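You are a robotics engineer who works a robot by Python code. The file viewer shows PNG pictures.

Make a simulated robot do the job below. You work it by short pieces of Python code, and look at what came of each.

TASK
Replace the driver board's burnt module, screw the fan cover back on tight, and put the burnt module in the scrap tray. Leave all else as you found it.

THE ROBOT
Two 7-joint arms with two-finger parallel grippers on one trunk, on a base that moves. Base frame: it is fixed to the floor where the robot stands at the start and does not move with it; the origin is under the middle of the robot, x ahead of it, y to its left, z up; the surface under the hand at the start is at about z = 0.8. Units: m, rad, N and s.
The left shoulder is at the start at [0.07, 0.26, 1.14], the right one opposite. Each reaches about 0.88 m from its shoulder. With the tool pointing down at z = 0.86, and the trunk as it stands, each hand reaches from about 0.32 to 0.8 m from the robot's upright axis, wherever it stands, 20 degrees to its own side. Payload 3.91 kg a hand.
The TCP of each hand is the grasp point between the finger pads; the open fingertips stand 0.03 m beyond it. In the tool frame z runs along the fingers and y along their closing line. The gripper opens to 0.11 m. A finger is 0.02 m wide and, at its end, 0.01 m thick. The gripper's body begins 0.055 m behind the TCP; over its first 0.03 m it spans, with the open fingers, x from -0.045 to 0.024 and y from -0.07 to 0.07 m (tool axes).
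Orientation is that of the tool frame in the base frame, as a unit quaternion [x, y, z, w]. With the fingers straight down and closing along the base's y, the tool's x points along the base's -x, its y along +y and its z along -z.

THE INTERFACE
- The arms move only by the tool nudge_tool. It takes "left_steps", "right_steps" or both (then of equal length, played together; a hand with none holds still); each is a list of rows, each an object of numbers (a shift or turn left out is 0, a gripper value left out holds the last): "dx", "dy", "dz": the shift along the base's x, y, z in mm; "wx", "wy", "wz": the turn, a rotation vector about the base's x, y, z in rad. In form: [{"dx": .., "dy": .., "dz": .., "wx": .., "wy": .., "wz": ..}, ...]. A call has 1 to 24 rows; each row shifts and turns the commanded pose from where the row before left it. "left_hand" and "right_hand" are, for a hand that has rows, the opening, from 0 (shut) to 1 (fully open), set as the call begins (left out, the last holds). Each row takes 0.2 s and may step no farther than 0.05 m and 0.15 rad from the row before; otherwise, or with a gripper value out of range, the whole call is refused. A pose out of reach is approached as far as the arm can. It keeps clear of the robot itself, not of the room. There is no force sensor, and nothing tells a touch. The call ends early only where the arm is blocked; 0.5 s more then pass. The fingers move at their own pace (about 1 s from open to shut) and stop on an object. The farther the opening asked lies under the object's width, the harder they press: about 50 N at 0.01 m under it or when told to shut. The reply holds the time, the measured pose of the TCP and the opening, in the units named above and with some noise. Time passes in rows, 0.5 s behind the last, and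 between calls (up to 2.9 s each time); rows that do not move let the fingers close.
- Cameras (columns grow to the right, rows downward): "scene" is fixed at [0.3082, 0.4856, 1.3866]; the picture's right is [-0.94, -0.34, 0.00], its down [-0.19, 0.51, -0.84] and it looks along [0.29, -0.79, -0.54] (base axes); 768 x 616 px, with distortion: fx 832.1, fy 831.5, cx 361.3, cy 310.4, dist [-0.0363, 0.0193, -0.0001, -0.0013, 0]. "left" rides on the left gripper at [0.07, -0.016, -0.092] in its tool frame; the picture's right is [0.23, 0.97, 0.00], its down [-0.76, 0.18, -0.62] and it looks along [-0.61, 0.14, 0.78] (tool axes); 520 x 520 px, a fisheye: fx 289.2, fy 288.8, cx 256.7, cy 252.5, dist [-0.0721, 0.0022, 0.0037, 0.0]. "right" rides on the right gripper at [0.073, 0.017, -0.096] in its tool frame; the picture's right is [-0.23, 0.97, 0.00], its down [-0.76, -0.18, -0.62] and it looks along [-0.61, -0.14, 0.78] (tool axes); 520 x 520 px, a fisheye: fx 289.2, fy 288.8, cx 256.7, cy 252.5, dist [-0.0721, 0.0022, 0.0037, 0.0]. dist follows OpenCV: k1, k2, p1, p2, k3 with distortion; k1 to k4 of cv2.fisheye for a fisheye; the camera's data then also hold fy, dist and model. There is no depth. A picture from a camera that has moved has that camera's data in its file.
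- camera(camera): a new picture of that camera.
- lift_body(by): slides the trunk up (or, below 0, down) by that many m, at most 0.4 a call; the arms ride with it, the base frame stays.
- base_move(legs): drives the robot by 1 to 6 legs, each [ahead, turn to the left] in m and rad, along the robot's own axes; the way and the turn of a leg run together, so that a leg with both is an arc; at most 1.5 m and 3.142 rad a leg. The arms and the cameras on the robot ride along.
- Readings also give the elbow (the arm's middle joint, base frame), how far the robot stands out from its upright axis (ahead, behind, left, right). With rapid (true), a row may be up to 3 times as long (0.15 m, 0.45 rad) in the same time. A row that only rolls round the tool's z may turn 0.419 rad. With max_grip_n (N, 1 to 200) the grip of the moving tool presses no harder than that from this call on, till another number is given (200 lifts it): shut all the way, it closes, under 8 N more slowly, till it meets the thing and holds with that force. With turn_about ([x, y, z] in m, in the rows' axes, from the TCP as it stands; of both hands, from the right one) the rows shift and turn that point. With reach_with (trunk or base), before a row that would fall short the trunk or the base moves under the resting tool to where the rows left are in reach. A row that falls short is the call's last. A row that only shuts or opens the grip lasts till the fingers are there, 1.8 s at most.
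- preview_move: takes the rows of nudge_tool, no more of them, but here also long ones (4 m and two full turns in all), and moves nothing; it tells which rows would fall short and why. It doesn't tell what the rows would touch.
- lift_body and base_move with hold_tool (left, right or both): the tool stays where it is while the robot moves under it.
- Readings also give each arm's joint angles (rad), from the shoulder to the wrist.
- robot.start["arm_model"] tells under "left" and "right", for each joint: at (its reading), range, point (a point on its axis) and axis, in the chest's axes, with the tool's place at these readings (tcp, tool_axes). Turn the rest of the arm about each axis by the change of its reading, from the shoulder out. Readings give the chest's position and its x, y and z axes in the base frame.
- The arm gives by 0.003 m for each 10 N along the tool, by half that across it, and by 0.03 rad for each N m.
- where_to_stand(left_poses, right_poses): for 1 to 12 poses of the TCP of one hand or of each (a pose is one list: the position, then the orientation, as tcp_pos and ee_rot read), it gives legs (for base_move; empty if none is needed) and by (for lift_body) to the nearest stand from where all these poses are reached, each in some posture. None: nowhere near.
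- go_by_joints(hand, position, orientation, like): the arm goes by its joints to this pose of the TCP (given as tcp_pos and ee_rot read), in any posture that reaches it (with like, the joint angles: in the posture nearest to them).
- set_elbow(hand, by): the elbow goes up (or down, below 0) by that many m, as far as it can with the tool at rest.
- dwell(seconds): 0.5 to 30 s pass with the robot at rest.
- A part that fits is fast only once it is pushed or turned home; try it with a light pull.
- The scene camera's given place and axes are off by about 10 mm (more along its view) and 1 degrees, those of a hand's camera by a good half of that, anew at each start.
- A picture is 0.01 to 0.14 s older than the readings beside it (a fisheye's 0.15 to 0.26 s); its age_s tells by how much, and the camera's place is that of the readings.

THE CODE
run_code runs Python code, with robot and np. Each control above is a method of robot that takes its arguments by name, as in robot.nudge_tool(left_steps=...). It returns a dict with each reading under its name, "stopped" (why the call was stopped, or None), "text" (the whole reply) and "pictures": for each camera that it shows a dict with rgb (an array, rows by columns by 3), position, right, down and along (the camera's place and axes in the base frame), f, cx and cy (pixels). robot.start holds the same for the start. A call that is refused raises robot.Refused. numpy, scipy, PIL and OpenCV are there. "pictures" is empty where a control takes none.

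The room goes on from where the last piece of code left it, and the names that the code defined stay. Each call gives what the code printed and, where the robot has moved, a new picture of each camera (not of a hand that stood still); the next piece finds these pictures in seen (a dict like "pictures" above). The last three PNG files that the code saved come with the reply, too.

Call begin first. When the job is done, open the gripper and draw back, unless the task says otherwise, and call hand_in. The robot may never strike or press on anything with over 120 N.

Request:
begin()

```text
The code runs in /workdir/runs/start0.
clock: 0.0
left_tcp_pos: [0.6144, 0.0723, 1.0861]
left_ee_rot: [0.0, 1.0, 0.001, 0.0]
left_width: 0.1098
left_joint angles: [2.133, -0.11, -2.145, 0.908, -1.459, 0.819, 2.466]
left_elbow: [0.3933, 0.1943, 1.3248]
right_tcp_pos: [0.48, -0.3239, 1.0339]
right_ee_rot: [0.0, 1.0, 0.0, 0.0]
right_width: 0.1098
right_joint angles: [2.206, 0.759, -1.976, 1.941, -1.459, 0.436, 2.684]
right_elbow: [0.3156, -0.4996, 1.3016]
trunk travel left (down, up): [-0.65, 0.29]
robot x, y, heading: [-0.001, -0.001, 0.0]
stands out: [0.668, 0.284, 0.323, 0.576]
chest position: [-0.0, 0.0002, 1.1397]
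chest axes: [[1.0, 0.0, -0.0002], [0.0, 1.0, 0.0002], [0.0002, -0.0002, 1.0]]
at 0 s; pictures: scene, right, left
```

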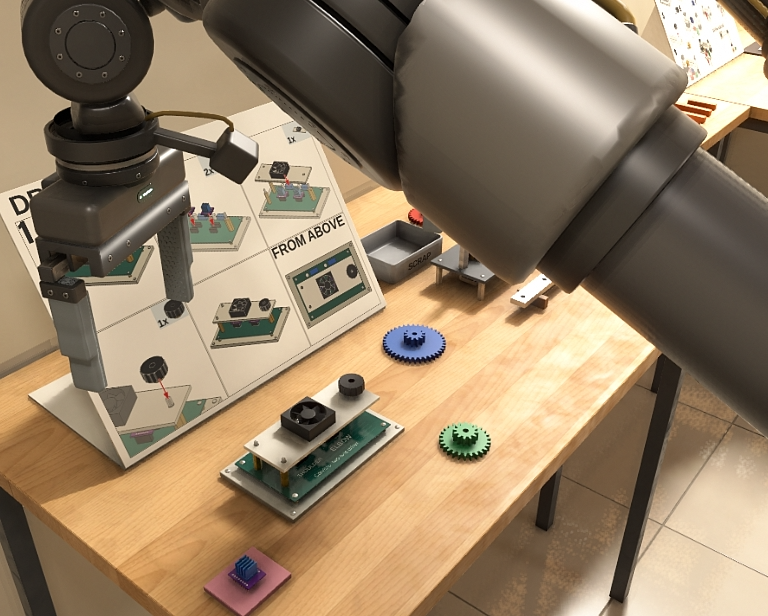

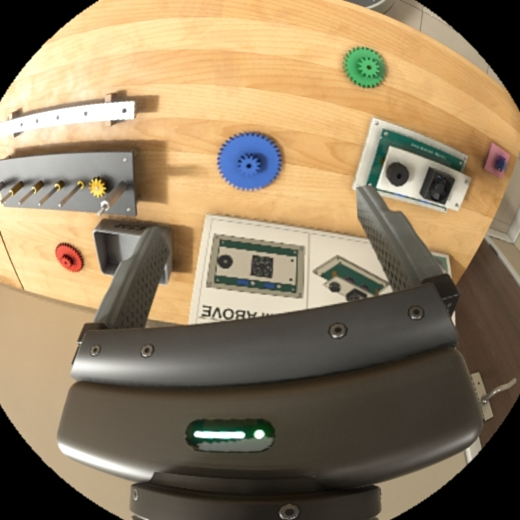

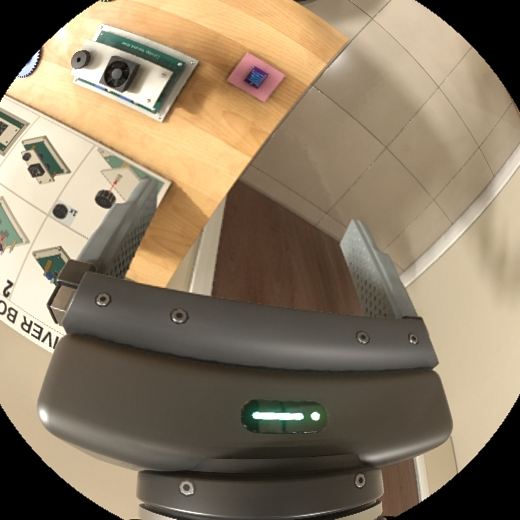

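```python
import numpy as np, cv2
from PIL import Image
s=robot.start
print(s.keys())
for k,v in s['pictures'].items():
    print(k,{a:(b if a!='rgb' else b.shape) for a,b in v.items()})
print(s['arm_model'])
im=s['pictures']['scene']['rgb']
Image.fromarray(im).resize((1536,1232),Image.LANCZOS).save('s.png')
```

```text
dict_keys(['stopped', 'text', 'clock', 'left_tcp_pos', 'left_ee_rot', 'left_width', 'left_joint angles', 'left_elbow', 'right_tcp_pos', 'right_ee_rot', 'right_width', 'right_joint angles', 'right_elbow', 'trunk travel left (down, up)', 'robot x, y, heading', 'stands out', 'chest position', 'chest axes', 'pictures', 'arm_model'])
scene {'position': array([0.3082, 0.4856, 1.3866]), 'right': array([-0.9401, -0.3408,  0.    ]), 'down': array([-0.1855,  0.5116, -0.8389]), 'along': array([ 0.2859, -0.7887, -0.5442]), 'f': 832.1, 'cx': 361.3, 'cy': 310.4, 'fy': 831.5, 'dist': array([-0.0363,  0.0193, -0.0001, -0.0013,  0.    ]), 'model': 'radial', 'age_s': 0.088, 'rgb': (616, 768, 3)}
right {'position': array([ 0.4085, -0.3074,  1.1296]), 'right': array([2.283e-01, 9.736e-01, 8.000e-04]), 'down': array([ 0.7618, -0.1791,  0.6225]), 'along': array([ 0.6063, -0.1415, -0.7826]), 'f': 289.2, 'cx': 256.7, 'cy': 252.5, 'fy': 288.8, 'dist': array([-0.0721,  0.0022,  0.0037,  0.    ]), 'model': 'fisheye', 'age_s': 0.222, 'rgb': (520, 520, 3)}
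left {'position': array([0.545 , 0.0564, 1.1787]), 'right': array([-2.263e-01,  9.741e-01, -2.000e-04]), 'down': array([0.7619, 0.1771, 0.6231]), 'along': array([ 0.6069,  0.1409, -0.7822]), 'f': 289.2, 'cx': 256.7, 'cy': 252.5, 'fy': 288.8, 'dist': array([-0.0721,  0.0022,  0.0037,  0.    ]), 'model': 'fisheye', 'age_s': 0.225, 'rgb': (520, 520, 3)}
{'left': {'at': [2.13279, -0.1103, -2.14536, 0.90809, -1.45997, 0.81943, 2.46667], 'range': [[-1.15192, 2.96706], [-0.40143, 2.56563], [-2.56563, 2.56563], [0.03491, 2.51327], [-1.46608, 1.46608], [-2.00713, 2.00713], [-3.00197, 3.00197]], 'point': [[0.0698, 0.188, 0.0001], [0.0698, 0.2603, 0.0], [0.1652, 0.2479, 0.0602], [0.3945, 0.1929, 0.1848], [0.5698, 0.0377, 0.19], [0.6141, 0.0731, 0.1371], [0.6141, 0.0731, 0.0821]], 'axis': [[0.0, -1.0, 0.0002], [-0.5331, 0.0001, 0.8461], [-0.8409, 0.11, -0.5299], [0.4981, 0.54, -0.6785], [-0.5328, -0.4267, -0.7308], [-0.6248, 0.7808, -0.0004], [-0.0003, 0.0002, 1.0]], 'slides': [False, False, False, False, False, False, False], 'tcp': [0.6141, 0.0731, -0.0529], 'tool_axes': [[-1.0, 0.0, -0.0003], [0.0, 1.0, -0.0002], [0.0003, -0.0002, -1.0]]}, 'right': {'at': [2.20662, 0.75904, -1.97536, 1.94098, -1.45997, 0.43686, 2.68414], 'range': [[-1.15192, 2.96706], [-0.40143, 2.56563], [-2.56563, 2.56563], [0.03491, 2.51327], [-1.46608, 1.46608], [-2.00713, 2.00713], [-3.00197, 3.00197]], 'point': [[0.0698, -0.1876, 0.0001], [0.0698, -0.26, 0.0001], [0.136, -0.3381, 0.0491], [0.3136, -0.4997, 0.1651], [0.4505, -0.31, 0.1548], [0.48, -0.3246, 0.0846], [0.48, -0.3246, 0.0296]], 'axis': [[0.0, -1.0, 0.0002], [0.594, -0.0001, -0.8044], [0.5836, -0.6882, 0.4311], [-0.3282, 0.2857, 0.9004], [0.8128, -0.4003, 0.4232], [0.442, 0.897, -0.0006], [0.0, -0.0007, -1.0]], 'slides': [False, False, False, False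, False, False, False], 'tcp': [0.4799, -0.3247, -0.1054], 'tool_axes': [[-1.0, 0.0005, 0.0], [0.0005, 1.0, -0.0007], [0.0, -0.0007, -1.0]]}}
at 0 s; pictures: s.png
```

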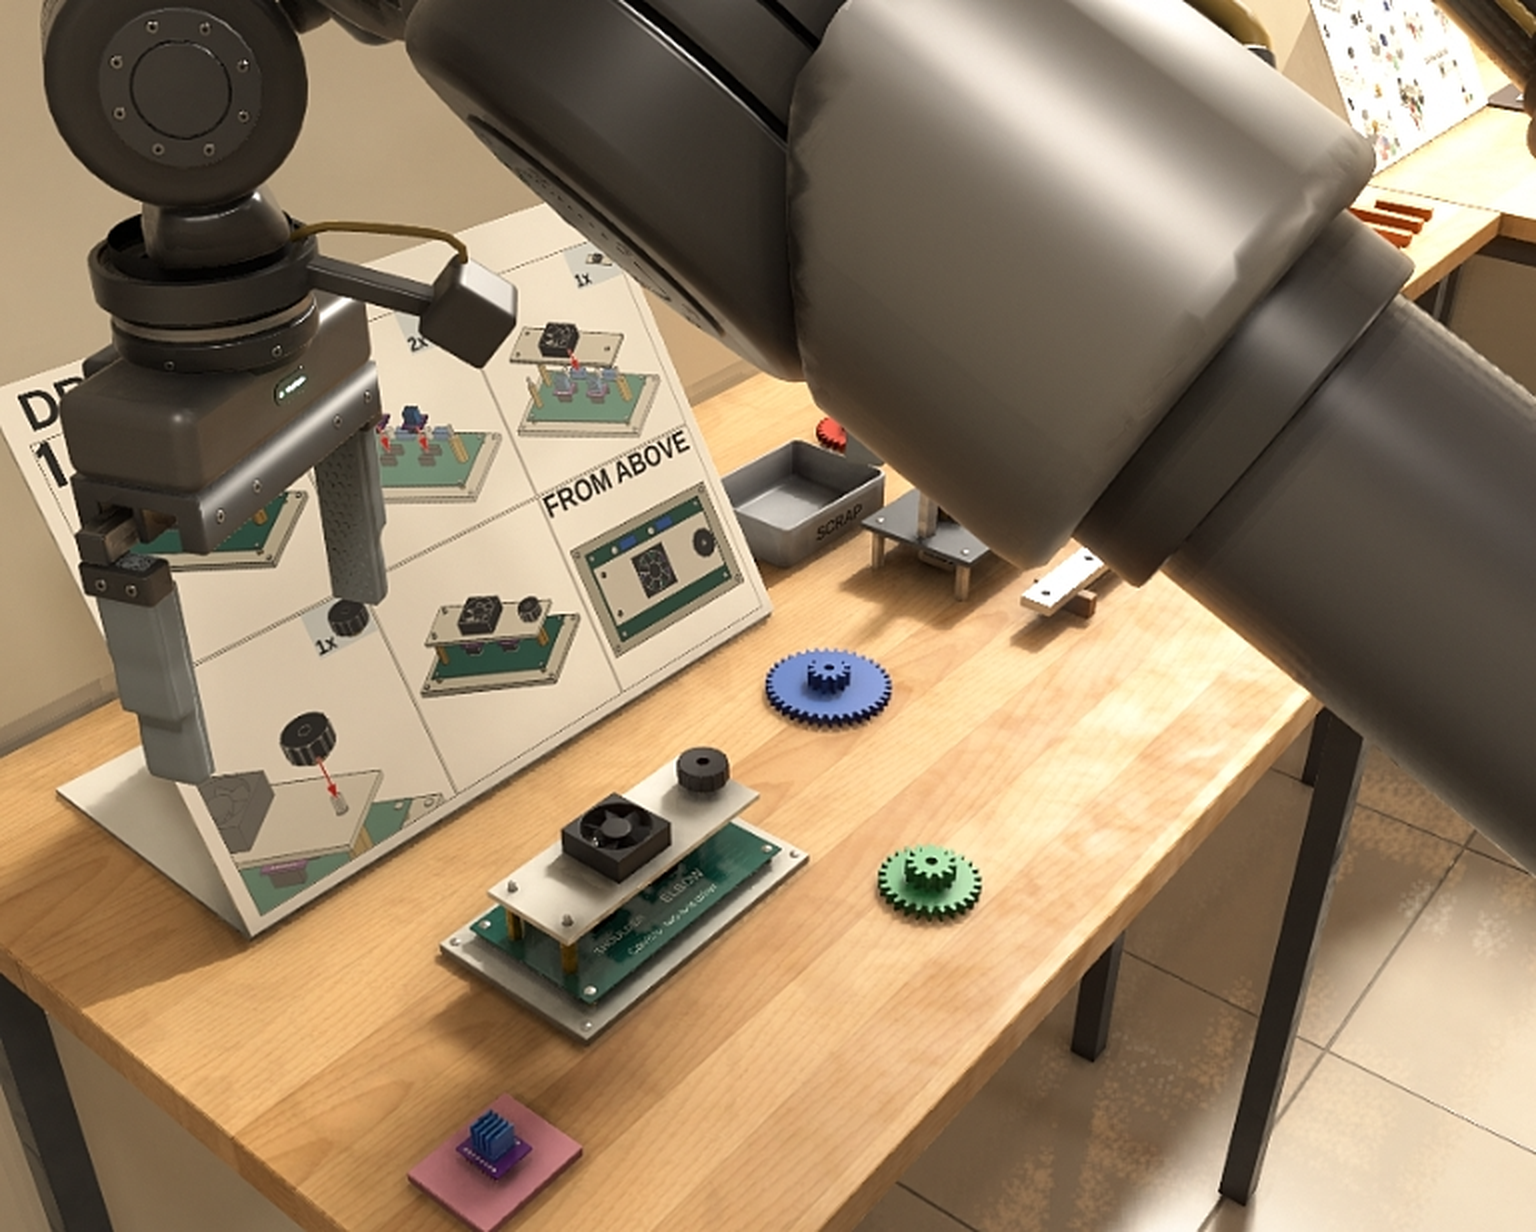

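```python
from scipy.spatial.transform import Rotation as Rot
def cam_R(c): return np.stack([c['right'],c['down'],c['along']],1)
def proj(c,P):
    P=np.asarray(P,float); sh=P.shape[:-1]; P=P.reshape(-1,3)
    q=(P-c['position'])@cam_R(c)
    d=c['dist']
    if c['model']=='fisheye':
        r=np.hypot(q[:,0],q[:,1]); th=np.arctan2(r,q[:,2])
        td=th*(1+d[0]*th**2+d[1]*th**4+d[2]*th**6+d[3]*th**8)
        s=td/np.maximum(r,1e-12); x=q[:,0]*s; y=q[:,1]*s
    else:
        x0=q[:,0]/q[:,2]; y0=q[:,1]/q[:,2]; r2=x0**2+y0**2
        k=1+d[0]*r2+d[1]*r2**2+d[4]*r2**3
        x=x0*k+2*d[2]*x0*y0+d[3]*(r2+2*x0**2); y=y0*k+d[2]*(r2+2*y0**2)+2*d[3]*x0*y0
    return np.stack([c['f']*x+c['cx'],c['fy']*y+c['cy']],-1).reshape(sh+(2,))
def ray(c,uv):
    uv=np.asarray(uv,float).reshape(-1,2); d=c['dist']
    x=(uv[:,0]-c['cx'])/c['f']; y=(uv[:,1]-c['cy'])/c['fy']
    if c['model']=='fisheye':
        td=np.hypot(x,y); th=td.copy()
        for i in range(20):
            f=th*(1+d[0]*th**2+d[1]*th**4+d[2]*th**6+d[3]*th**8)-td
            th-=f/(1+3*d[0]*th**2+5*d[1]*th**4+7*d[2]*th**6+9*d[3]*th**8)
        s=np.sin(th)/np.maximum(td,1e-12); q=np.stack([x*s,y*s,np.cos(th)],1)
    else:
        K=np.array([[c['f'],0,c['cx']],[0,c['fy'],c['cy']],[0,0,1]])
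        u=cv2.undistortPoints(uv.reshape(-1,1,2),K,np.array(d)).reshape(-1,2)
        q=np.c_[u,np.ones(len(u))]; q/=np.linalg.norm(q,axis=1)[:,None]
    return q@cam_R(c).T
def onz(c,uv,z):
    r=ray(c,uv); t=(z-c['position'][2])/r[:,2]
    return (c['position']+r*t[:,None]).squeeze()
def tri(obs):
    A=np.zeros((3,3));b=np.zeros(3)
    for c,uv in obs:
        r=ray(c,uv)[0]; M=np.eye(3)-np.outer(r,r); A+=M; b+=M@c['position']
    P=np.linalg.solve(A,b)
    return P,[np.round(proj(c,P)-np.array(uv),1) for c,uv in obs]
np.set_printoptions(precision=4,suppress=True,linewidth=150)
P0=s['pictures']; S,L,R=P0['scene'],P0['left'],P0['right']
print('nut',tri([(S,(351,380)),(L,(79,59)),(R,(398,174))]))
print('fan',tri([(S,(308,412)),(L,(118,72)),(R,(439,186))]))
print('spare',tri([(S,(246,565)),(L,(256,76)),(R,(500,160))]))
print('blue',tri([(S,(414,334)),(R,(248,165))]))
print('green',tri([(S,(465,430)),(R,(369,67))]))
for n,uv in dict(b1=(220,474),b2=(293,519),b3=(404,429),sheet1=(126,467),sheet2=(386,307),sheet3=(28,397),foam=(244,615),scrap=(392,283),edge1=(0,487),edge2=(147,615),edge3=(427,615),edge4=(660,350)).items():
    print(n,onz(S,uv,0.8))
```

```text
nut (array([ 0.5525, -0.1721,  0.8456]), [array([ 5.1, -1.7]), array([1.4, 3.2]), array([ 0.6, -0.2])])
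fan (array([ 0.5755, -0.1076,  0.8449]), [array([ 4.6, -1.1]), array([0.8, 3.7]), array([ 0.4, -0.9])])
spare (array([0.5643, 0.0611, 0.8057]), [array([5.2, 0.1]), array([0.9, 2.4]), array([0.1, 0.6])])
blue (array([ 0.5364, -0.3474,  0.7909]), [array([2.4, 1.2]), array([0.7, 2.6])])
green (array([ 0.4297, -0.1792,  0.803 ]), [array([2.7, 0.6]), array([0.7, 2.2])])
b1 [ 0.6465 -0.0351  0.8   ]
b2 [ 0.5541 -0.0054  0.8   ]
b3 [ 0.4947 -0.1621  0.8   ]
sheet1 [ 0.7401 -0.0114  0.8   ]
sheet2 [ 0.5889 -0.3832  0.8   ]
sheet3 [ 0.9065 -0.0695  0.8   ]
foam [0.5493 0.1059 0.8   ]
scrap [ 0.6004 -0.4435  0.8   ]
edge1 [0.8407 0.0555 0.8   ]
edge2 [0.625  0.1337 0.8   ]
edge3 [0.4064 0.0542 0.8   ]
edge4 [ 0.2455 -0.405   0.8   ]
at 0 s; pictures: none, as the robot has not moved
```

```python
import pickle, time
last=dict(s)
LOG=[]
def upd(r):
    global last
    for k,v in r.items():
        if k not in('pictures',): last[k]=v
    return r
def pose(h): return np.array(last[h+'_tcp_pos'],float),Rot.from_quat(last[h+'_ee_rot'])
DOWN=Rot.from_quat([0,1,0,0])
def yawR(deg): return Rot.from_euler('z',deg,degrees=True)*DOWN
cmd={h:pose(h) for h in('left','right')}
def rows_to(p0,R0,p1,R1,step=0.03,astep=0.12,n=None):
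    dp=np.array(p1)-p0; w=(R1*R0.inv()).as_rotvec()
    if n is None: n=max(1,int(np.ceil(max(np.linalg.norm(dp)/step,np.linalg.norm(w)/astep)-1e-9)))
    d=dp/n*1000; w=w/n
    return [dict(dx=float(d[0]),dy=float(d[1]),dz=float(d[2]),wx=float(w[0]),wy=float(w[1]),wz=float(w[2])) for i in range(n)]
def show(h):
    p,R_=pose(h); e=(R_*cmd[h][1].inv()).as_rotvec()
    print(h,'p',p,'err mm',np.round((p-cmd[h][0])*1000,1),'rot err',np.round(e,3),'w',last[h+'_width'],'q',last[h+'_joint angles'],'t',last['clock'])
def mv(h,p=None,R_=None,step=0.03,astep=0.12,grip=None,n=None,quiet=False,**kw):
    p0,R0=cmd[h]
    p=p0 if p is None else np.array(p,float); R_=R0 if R_ is None else R_
    rows=rows_to(p0,R0,p,R_,step,astep,n)
    for i in range(0,len(rows),24):
        a={h+'_steps':rows[i:i+24]}
        if grip is not None: a[h+'_hand']=float(grip)
        r=upd(robot.nudge_tool(**a,**kw))
        if r['stopped']:
            print('STOPPED',r['stopped']); print(r['text']); cmd[h]=pose(h); return r
    cmd[h]=(p,R_)
    if not quiet: show(h)
    return r
def pv(h,p,R_=None):
    p0,R0=cmd[h]; R_=R0 if R_ is None else R_
    r=robot.preview_move(**{h+'_steps':rows_to(p0,R0,p,R_,n=4)}); print(r['text'])
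def cam(n):
    r=robot.camera(camera=n); c=r['pictures'][n]
    upd({k:v for k,v in r.items() if k!='stopped'})
    if n!='scene': c['tcp']=pose(n); c['cmd']=cmd[n]; c['w']=last[n+'_width']
    c['name']=n
    return c
pv('left',[0.45,0.25,1.05])
r=upd(robot.set_elbow(hand='left',by=-0.25)); print(r['text'])
```

```text
every row is in reach
clock: 0.7
left_tcp_pos: [0.6143, 0.0723, 1.086]
left_ee_rot: [0.0, 1.0, 0.001, 0.0]
left_width: 0.1098
left_joint angles: [2.133, -0.11, -2.145, 0.908, -1.459, 0.819, 2.466]
left_elbow: [0.3933, 0.1943, 1.3248]
left hand out of reach, approached as far as the arm can: row 1
right_tcp_pos: [0.4801, -0.3239, 1.034]
right_ee_rot: [0.0, 1.0, 0.0, 0.0]
right_width: 0.1098
right_joint angles: [2.206, 0.759, -1.976, 1.941, -1.459, 0.436, 2.684]
right_elbow: [0.3156, -0.4996, 1.3016]
trunk travel left (down, up): [-0.65, 0.29]
robot x, y, heading: [-0.001, -0.001, 0.0]
stands out: [0.668, 0.284, 0.323, 0.576]
chest position: [-0.0, 0.0002, 1.1397]
chest axes: [[1.0, 0.0, -0.0002], [0.0, 1.0, 0.0002], [0.0002, -0.0002, 1.0]]
at 1 s; pictures: scene
```

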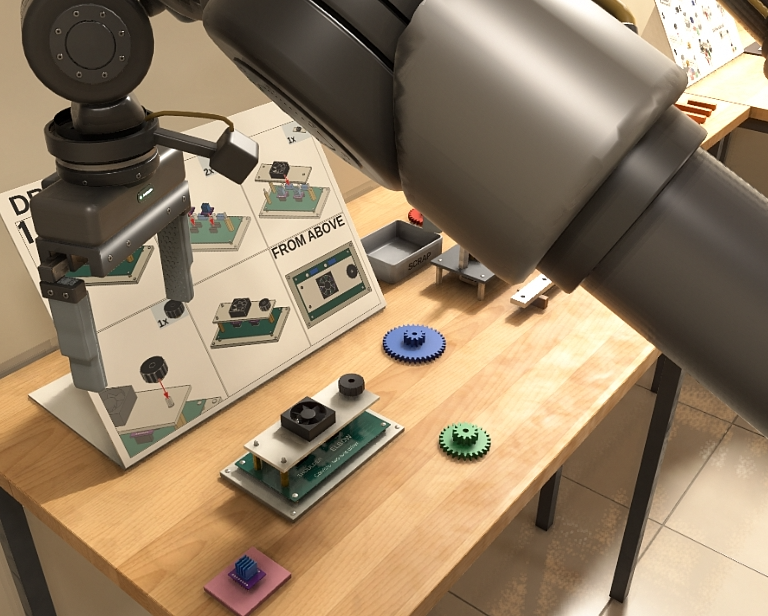

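```python
r=upd(robot.lift_body(by=0.10,hold_tool='both')); print(r['text'])
cmd={h:pose(h) for h in('left','right')}
pv('left',[0.45,0.30,0.95],DOWN)
```

```text
clock: 2.9
left_tcp_pos: [0.6147, 0.0714, 1.0861]
left_ee_rot: [0.0, 1.0, 0.001, 0.0]
left_width: 0.1098
left_joint angles: [1.963, -0.012, -2.033, 1.101, -1.333, 0.557, 2.658]
left_elbow: [0.4253, 0.228, 1.3732]
right_tcp_pos: [0.4809, -0.3253, 1.0326]
right_ee_rot: [0.001, 1.0, 0.0, 0.0]
right_width: 0.1098
right_joint angles: [2.007, 0.784, -2.03, 1.99, -1.318, 0.22, 2.735]
right_elbow: [0.3364, -0.5086, 1.3483]
trunk travel left (down, up): [-0.75, 0.19]
robot x, y, heading: [-0.001, -0.001, 0.0]
stands out: [0.667, 0.284, 0.326, 0.585]
chest position: [0.0002, -0.0001, 1.2414]
chest axes: [[1.0, 0.0, -0.0003], [0.0, 1.0, 0.0002], [0.0003, -0.0002, 1.0]]
every row is in reach
at 3 s; pictures: scene
```

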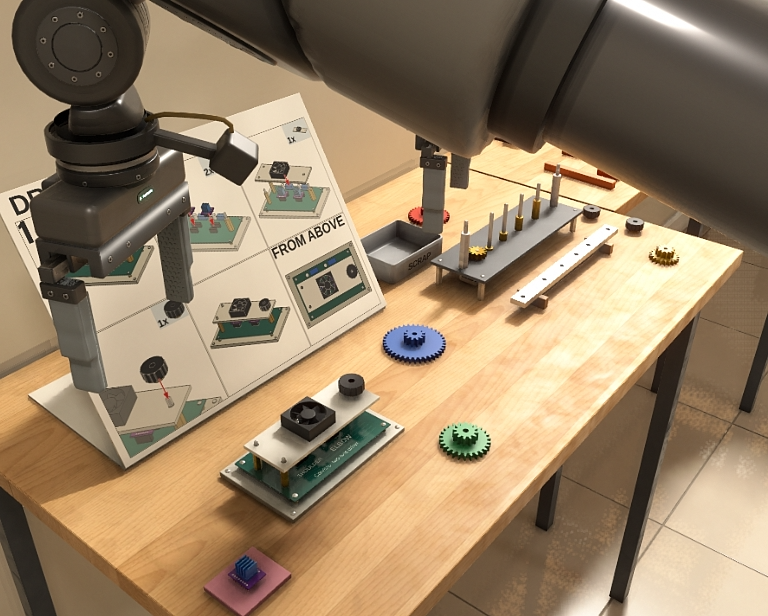

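```python
print(onz(L,[(410,285),(460,228),(515,165),(222,230),(215,290)],0.0))
mv('left',[0.62,0.22,1.05],DOWN)
c=cam('scene'); 
Image.fromarray(c['rgb'][60:480,0:420]).resize((1470,1470),Image.LANCZOS).save('s.png')
```

```text
[[1.4981 1.3204 0.    ]
 [0.9898 1.4396 0.    ]
 [0.4099 1.6855 0.    ]
 [1.3596 0.0693 0.    ]
 [1.7919 0.0928 0.    ]]
left p [0.6187 0.2215 1.0511] err mm [-1.3  1.5  1.1] rot err [0.002 0.    0.   ] w 0.1098 q [1.97, 0.305, -2.154, 1.325, -1.218, 0.476, 2.562] t 4.7
at 5 s; pictures: scene, left, s.png
```

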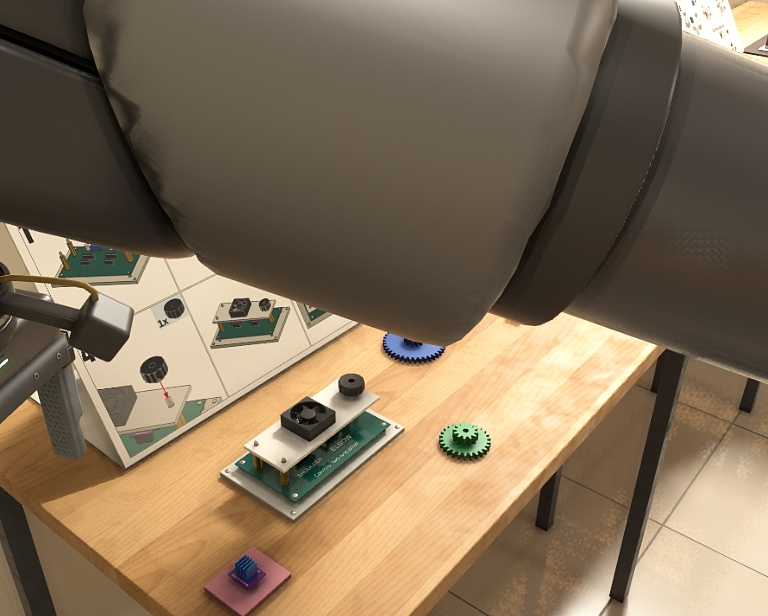

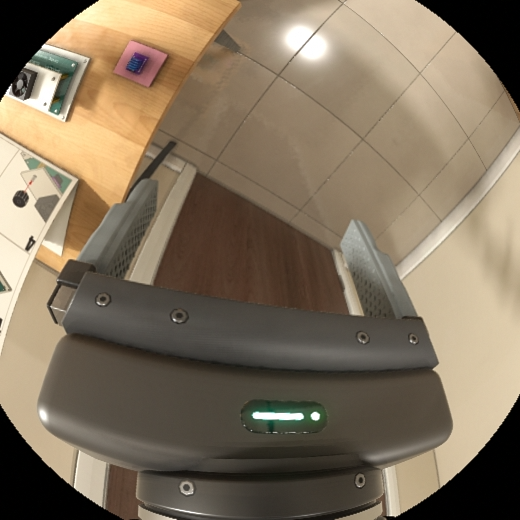

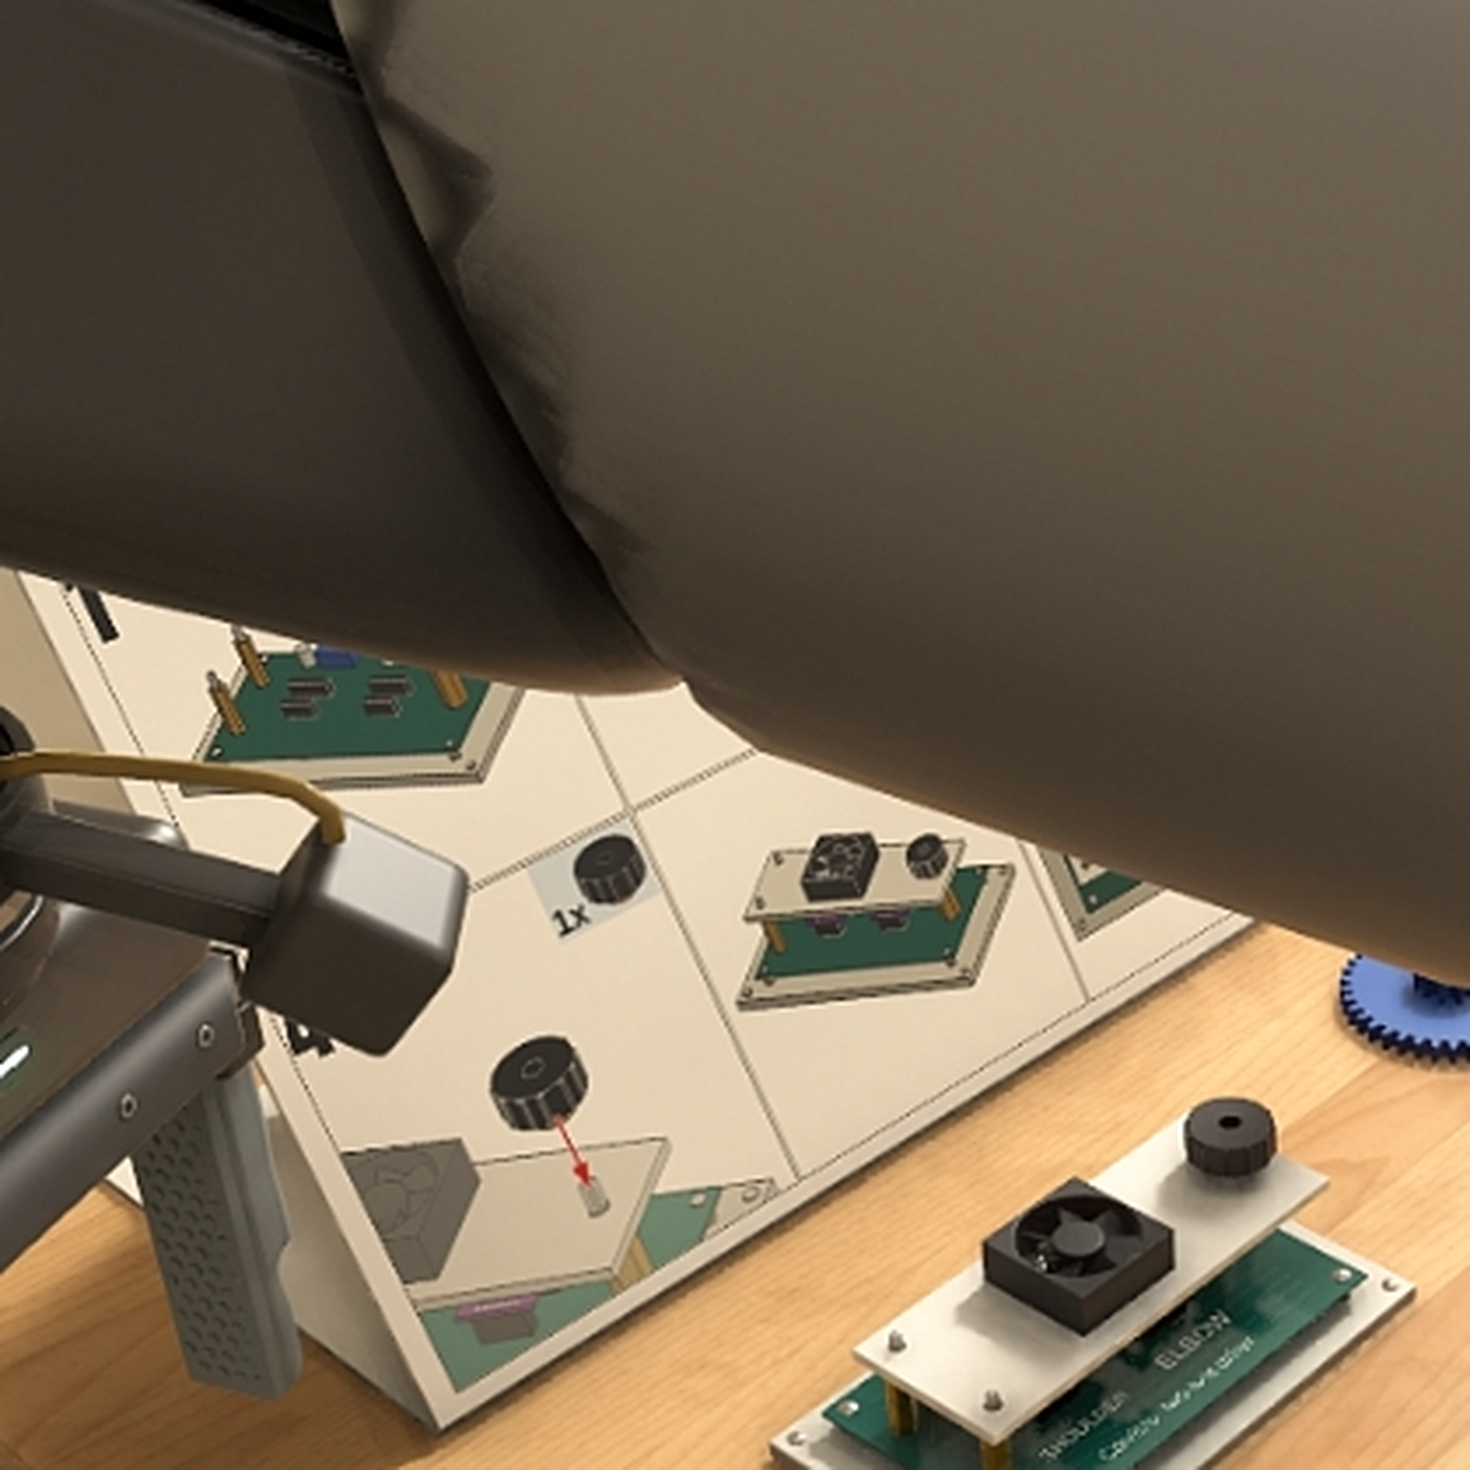

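```python
mv('left',[0.56,0.30,0.95],DOWN)
print(last['left_elbow'])
mv('left',[0.40,0.38,0.72],DOWN)
print(last['left_elbow'])
c=cam('scene'); 
Image.fromarray(c['rgb'][60:480,0:420]).resize((1470,1470),Image.LANCZOS).save('s.png')
```

```text
left p [0.5594 0.3013 0.9503] err mm [-0.6  1.3  0.3] rot err [0.002 0.    0.   ] w 0.1098 q [1.822, 0.586, -2.126, 1.618, -1.148, 0.188, 2.583] t 6.2
[0.3941, 0.448, 1.3047]
left p [0.3993 0.3831 0.7191] err mm [-0.7  3.1 -0.9] rot err [0.002 0.    0.   ] w 0.1098 q [1.278, 0.88, -2.136, 1.759, -0.812, -0.318, 2.379] t 8.7
[0.3127, 0.5321, 1.1475]
at 9 s; pictures: scene, left, s.png
```

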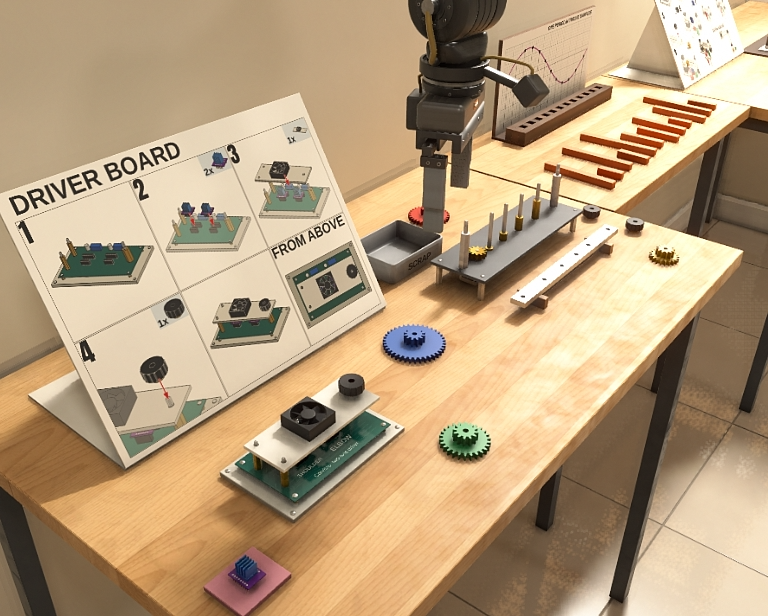

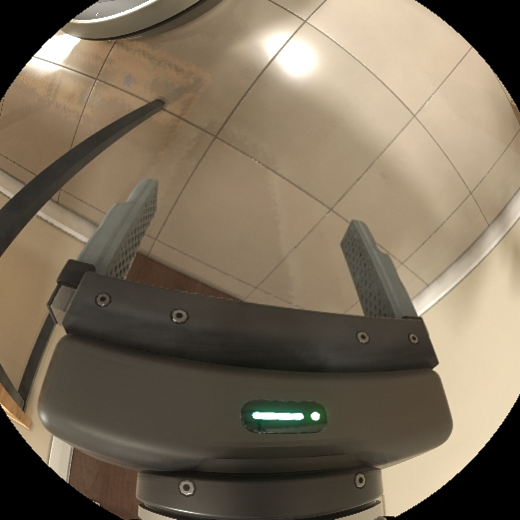

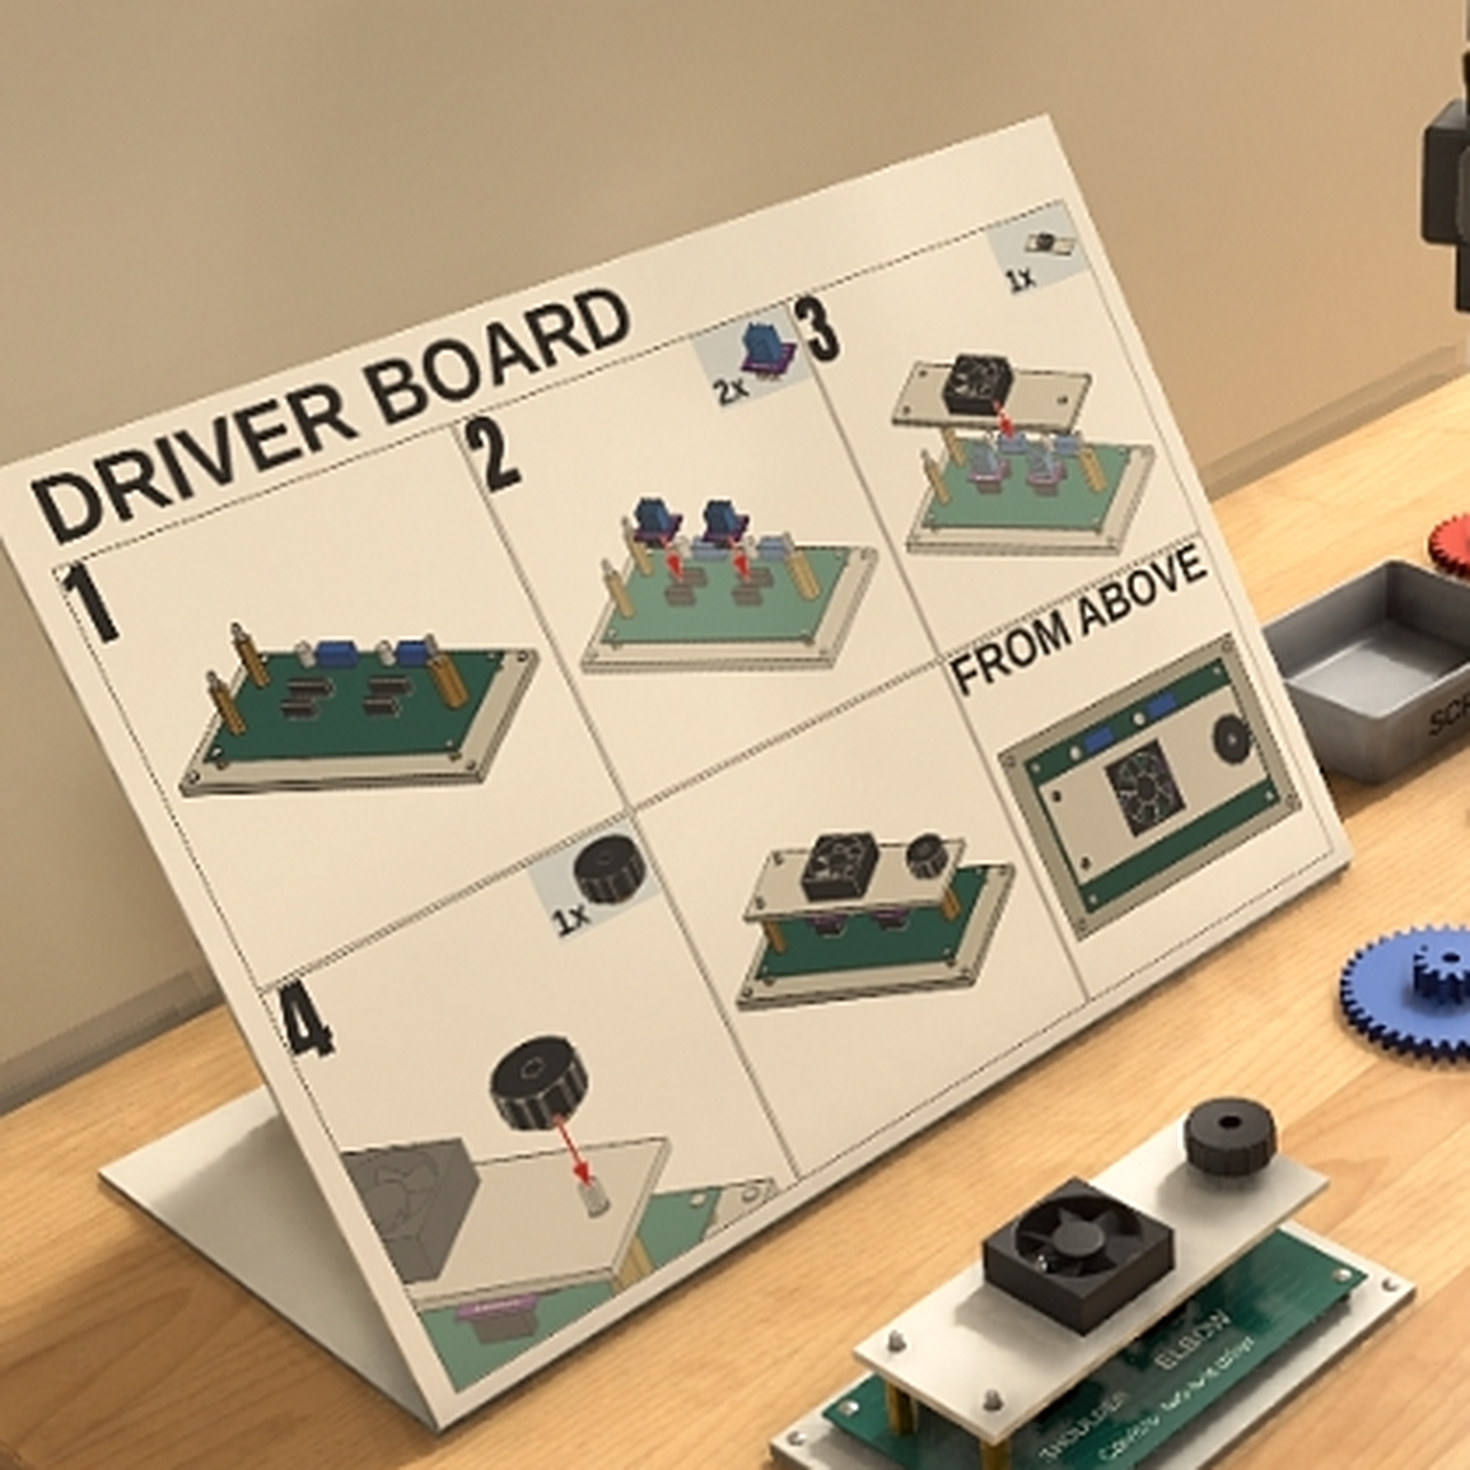

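```python
VR=[]
mv('right',[0.53,-0.14,0.97],yawR(10))
r=upd(robot.dwell(seconds=0.5)); show('right')
c=cam('right'); VR.append(c)
def big(c,box=None,k=3,name='a.png'):
    im=c['rgb']
    if box is not None: im=im[box[1]:box[3],box[0]:box[2]]
    im=cv2.resize(im,None,fx=k,fy=k,interpolation=cv2.INTER_CUBIC)
    Image.fromarray(im).save(name)
big(c,(100,50,420,300),4)
for i in range(5):
    r=robot.camera(camera='right'); print(r.get('right_tcp_pos'),r.get('right_ee_rot'),r['pictures']['right']['position'],r['pictures']['right']['along'],r.get('clock'))
```

```text
right p [ 0.5306 -0.1387  0.9717] err mm [0.6 1.3 1.7] rot err [ 0.  0. -0.] w 0.1098 q [1.819, 0.288, -2.0, 1.703, -1.187, 0.19, 2.796] t 10.8
right p [ 0.5306 -0.1384  0.972 ] err mm [0.6 1.6 2. ] rot err [ 0.    -0.002 -0.   ] w 0.1098 q [1.819, 0.29, -2.0, 1.705, -1.187, 0.19, 2.796] t 11.3
None None [ 0.4548 -0.1354  1.0673] [ 0.6215 -0.0327 -0.7827] None
None None [ 0.4548 -0.1354  1.0673] [ 0.6215 -0.0327 -0.7827] None
None None [ 0.4548 -0.1354  1.0673] [ 0.6215 -0.0327 -0.7827] None
None None [ 0.4548 -0.1354  1.0673] [ 0.6215 -0.0327 -0.7827] None
None None [ 0.4548 -0.1354  1.0673] [ 0.6215 -0.0327 -0.7827] None
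at 11 s; pictures: scene, right, a.png
```

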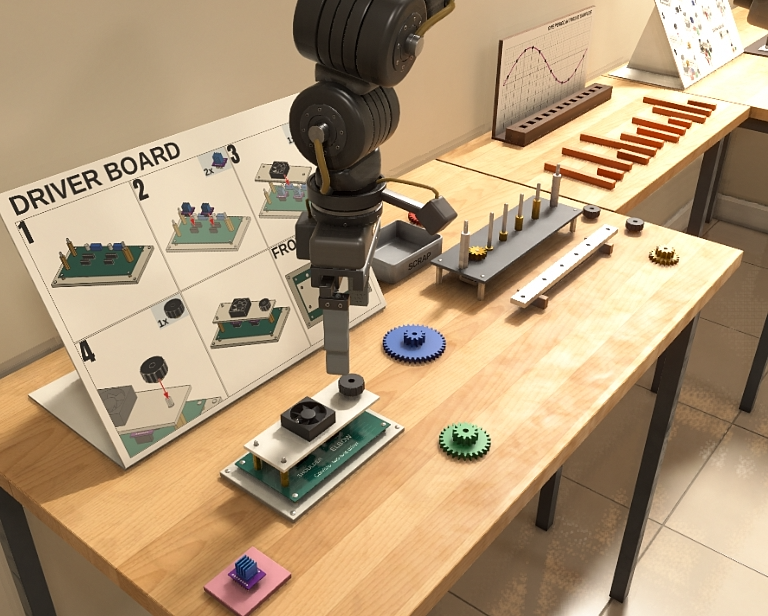

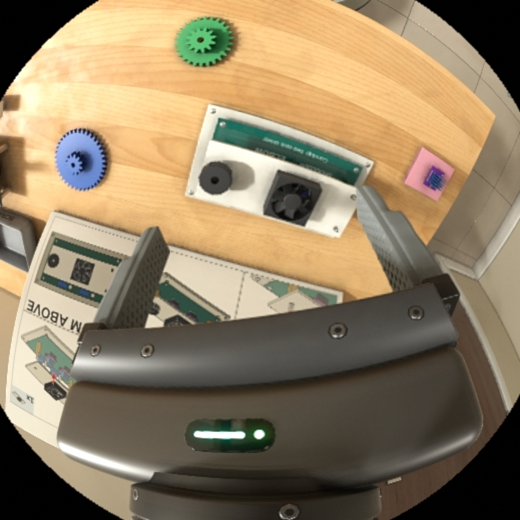

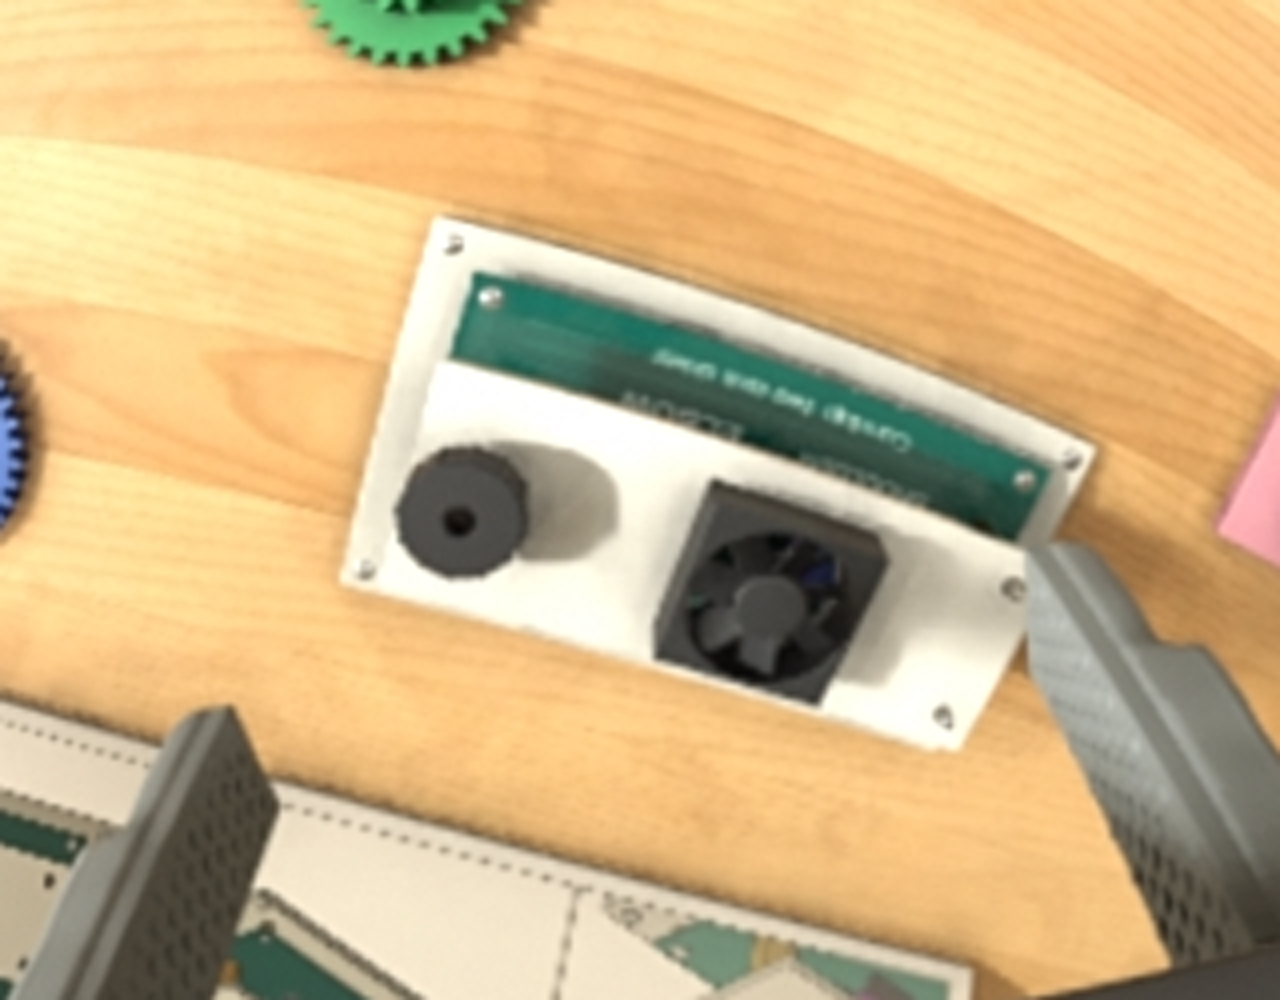

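```python
def go(h,p=None,R_=None,it=2,tol=0.00025,quiet=False,**kw):
    """move, then trim until the measured pose is the target"""
    p=np.array(tgt[h][0] if p is None else p,float); R_=tgt[h][1] if R_ is None else R_
    r=mv(h,cmd[h][0]+(p-tgt[h][0]),(R_*tgt[h][1].inv())*cmd[h][1],quiet=True,**kw)
    if r['stopped']: tgt[h]=pose(h); return r
    tgt[h]=(p,R_)
    for i in range(it):
        if i==0: upd(robot.dwell(seconds=0.5))
        pm,Rm=pose(h); e=p-pm; w=(R_*Rm.inv())
        if np.linalg.norm(e)<tol and w.magnitude()<0.003: break
        r=mv(h,cmd[h][0]+e,w*cmd[h][1],quiet=True)
        upd(robot.dwell(seconds=0.5))
    if not quiet: st(h)
    return r
def st(h):
    pm,Rm=pose(h); p,R_=tgt[h]
    print(h,'p',pm,'err',np.round((pm-p)*1000,1),'rerr',np.round((Rm*R_.inv()).as_rotvec(),3),'w',last[h+'_width'],'q',last[h+'_joint angles'],'t',last['clock'])
tgt={h:cmd[h] for h in cmd}
for yaw,p in [(10,[0.52,-0.11,0.93]),(65,[0.55,-0.12,0.94]),(120,[0.56,-0.12,0.94]),(175,[0.55,-0.12,0.94]),(230,[0.55,-0.11,0.94]),(285,[0.54,-0.11,0.94])]:
    go('right',p,yawR(yaw),astep=0.14)
    VR.append(cam('right'))
def sheet(cs,name='m.png',cols=3,box=None,k=1):
    ims=[c['rgb'] if box is None else c['rgb'][box[1]:box[3],box[0]:box[2]] for c in cs]
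    if k!=1: ims=[cv2.resize(i,None,fx=k,fy=k,interpolation=cv2.INTER_CUBIC) for i in ims]
    while len(ims)%cols: ims.append(ims[0]*0)
    Image.fromarray(np.vstack([np.hstack(ims[i:i+cols]) for i in range(0,len(ims),cols)])).save(name)
sheet(VR[1:],box=(0,0,520,340))
```

```text
right p [ 0.521  -0.109   0.9293] err [ 1.   1.  -0.7] rerr [ 0.  0. -0.] w 0.1098 q [1.728, 0.216, -2.002, 1.665, -1.161, 0.117, 2.836] t 14.7
right p [ 0.5499 -0.1202  0.9379] err [-0.1 -0.2 -2.1] rerr [-0.     0.004  0.003] w 0.1098 q [1.812, 0.178, -2.162, 1.574, -1.021, 0.237, 1.827] t 19.1
right p [ 0.5608 -0.1202  0.94  ] err [ 0.8 -0.2  0. ] rerr [-0.002  0.001 -0.   ] w 0.1098 q [1.84, 0.15, -2.222, 1.541, -0.969, 0.283, 0.866] t 23.3
right p [ 0.5504 -0.1197  0.9396] err [ 0.4  0.3 -0.4] rerr [-0.002 -0.004  0.007] w 0.1098 q [1.848, 0.157, -2.222, 1.59, -0.963, 0.258, -0.068] t 27.4
right p [ 0.5495 -0.1104  0.9395] err [-0.5 -0.4 -0.5] rerr [ 0.003  0.008 -0.004] w 0.1098 q [1.841, 0.138, -2.217, 1.569, -0.96, 0.274, -1.011] t 31.8
right p [ 0.541  -0.1118  0.9411] err [ 1.  -1.8  1.1] rerr [ 0.    -0.003 -0.001] w 0.1098 q [1.866, 0.14, -2.236, 1.63, -0.934, 0.253, -1.93] t 36.1
at 36 s; pictures: scene, right, m.png
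```

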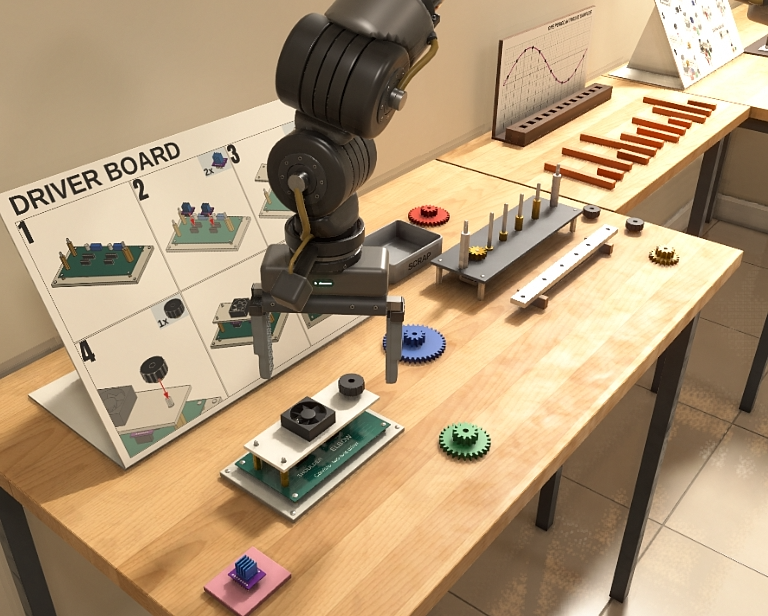

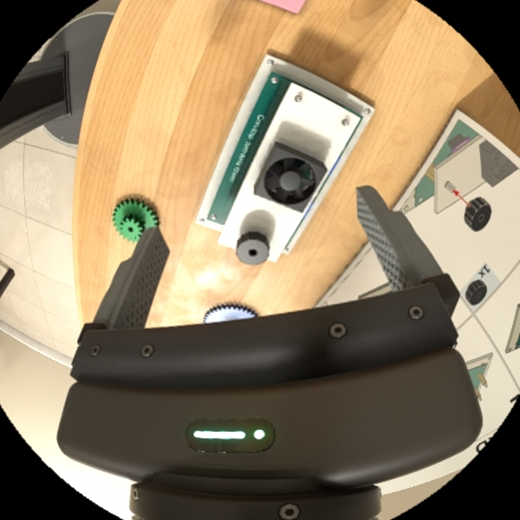

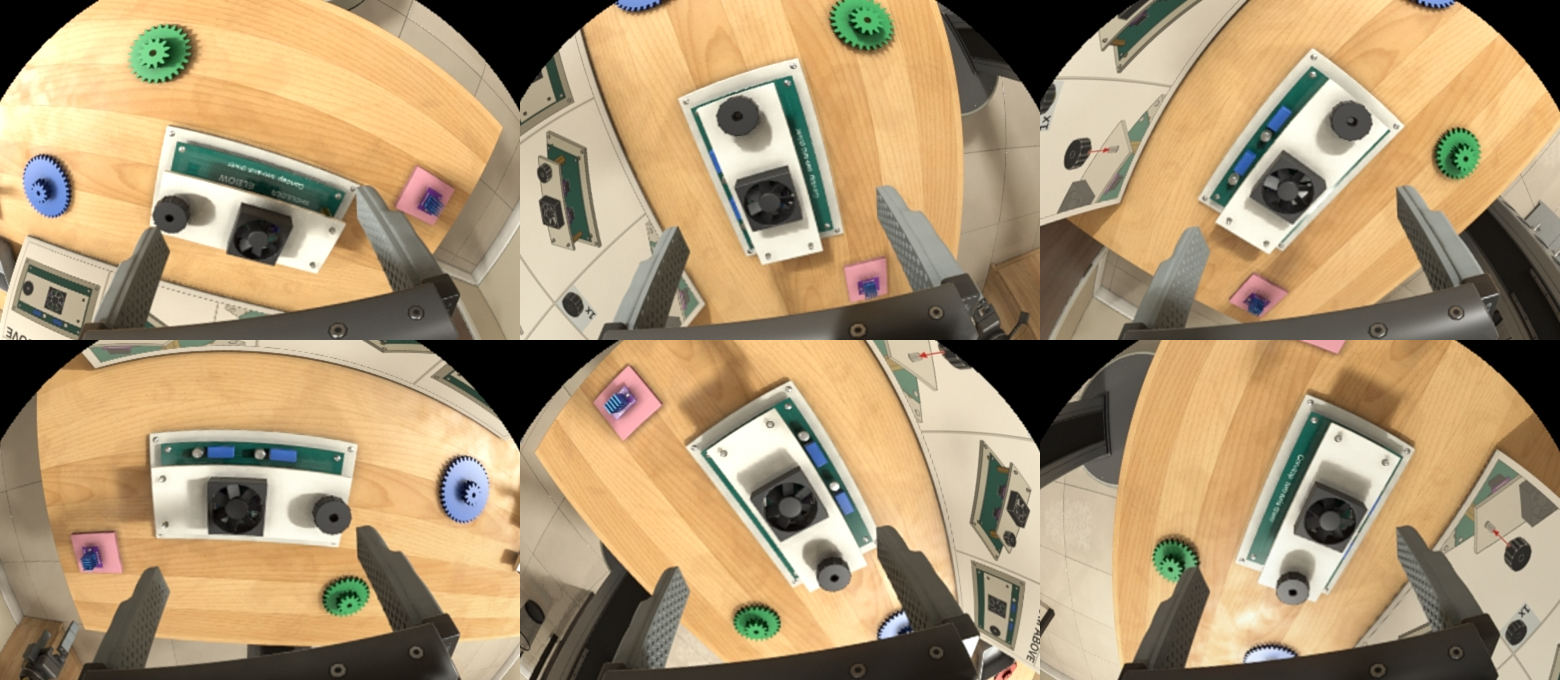

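```python
def raw(h,rows,**kw):
    r=upd(robot.nudge_tool(**{h+'_steps':rows},**kw))
    if r['stopped']: print('STOPPED',r['stopped'],r['text'])
    return r
p0=pose('right')[0]
def pr(tag): print(tag,np.round((pose('right')[0]-p0)*1000,1),np.round((pose('right')[1]*yawR(285).inv()).as_rotvec(),3),last['clock'],last['chest position'])
print((cmd['right'][0]-p0)*1000)
for i in range(3): upd(robot.dwell(seconds=0.5)); pr('dwell')
for i in range(2): raw('right',[{'dx':0}]); pr('zero')
for d in [1,1,1,-1,-1,-1]:
    raw('right',[{'dx':d}]); pr(f'dx {d}')
    upd(robot.dwell(seconds=1)); pr('   dwell')
```

```text
[-0.2  0.  -2. ]
dwell [0. 0. 0.] [ 0.    -0.003 -0.001] 36.6 [0.0001, -0.0008, 1.2401]
dwell [0.  0.1 0. ] [ 0.    -0.003  0.002] 37.1 [0.0001, -0.0008, 1.2401]
dwell [0.  0.1 0. ] [ 0.    -0.003  0.002] 37.6 [0.0001, -0.0008, 1.2401]
zero [0. 0. 0.] [ 0.    -0.003  0.002] 37.9 [0.0001, -0.0008, 1.2401]
zero [0. 0. 0.] [ 0.    -0.003  0.002] 38.2 [0.0001, -0.0008, 1.2401]
dx 1 [0. 0. 0.] [ 0.    -0.003  0.002] 38.5 [0.0001, -0.0008, 1.2401]
   dwell [0. 0. 0.] [ 0.    -0.003  0.002] 39.5 [0.0001, -0.0008, 1.2401]
dx 1 [ 0.9  0.9 -0.8] [-0.001 -0.002 -0.001] 40.1 [0.0002, -0.0007, 1.2401]
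   dwell [ 0.9  0.9 -0.8] [-0.001 -0.002  0.002] 41.1 [0.0001, -0.0008, 1.2401]
dx 1 [ 1.2  0.4 -0.5] [ 0.    -0.003 -0.001] 41.6 [0.0001, -0.0009, 1.2401]
   dwell [ 1.   0.6 -0.7] [ 0.    -0.003  0.002] 42.6 [0.0001, -0.0008, 1.2401]
dx -1 [ 0.5  0.6 -0.3] [ 0.    -0.003  0.002] 43.1 [0.0001, -0.0008, 1.2401]
   dwell [ 0.4  0.5 -0.3] [ 0.    -0.003 -0.001] 44.1 [0.0001, -0.0008, 1.2401]
dx -1 [ 0.7 -0.4 -0.6] [ 0.    -0.003  0.002] 44.6 [0.0001, -0.0008, 1.2401]
   dwell [ 0.7 -0.5 -0.6] [ 0.    -0.003 -0.001] 45.6 [0.0001, -0.0008, 1.2401]
dx -1 [-1.5  1.6 -0.2] [ 0.    -0.003 -0.001] 46.1 [0.0001, -0.0008, 1.2401]
   dwell [-1.5  1.7 -0.2] [ 0.    -0.003  0.002] 47.1 [0.0001, -0.0008, 1.2401]
at 47 s; pictures: scene
```

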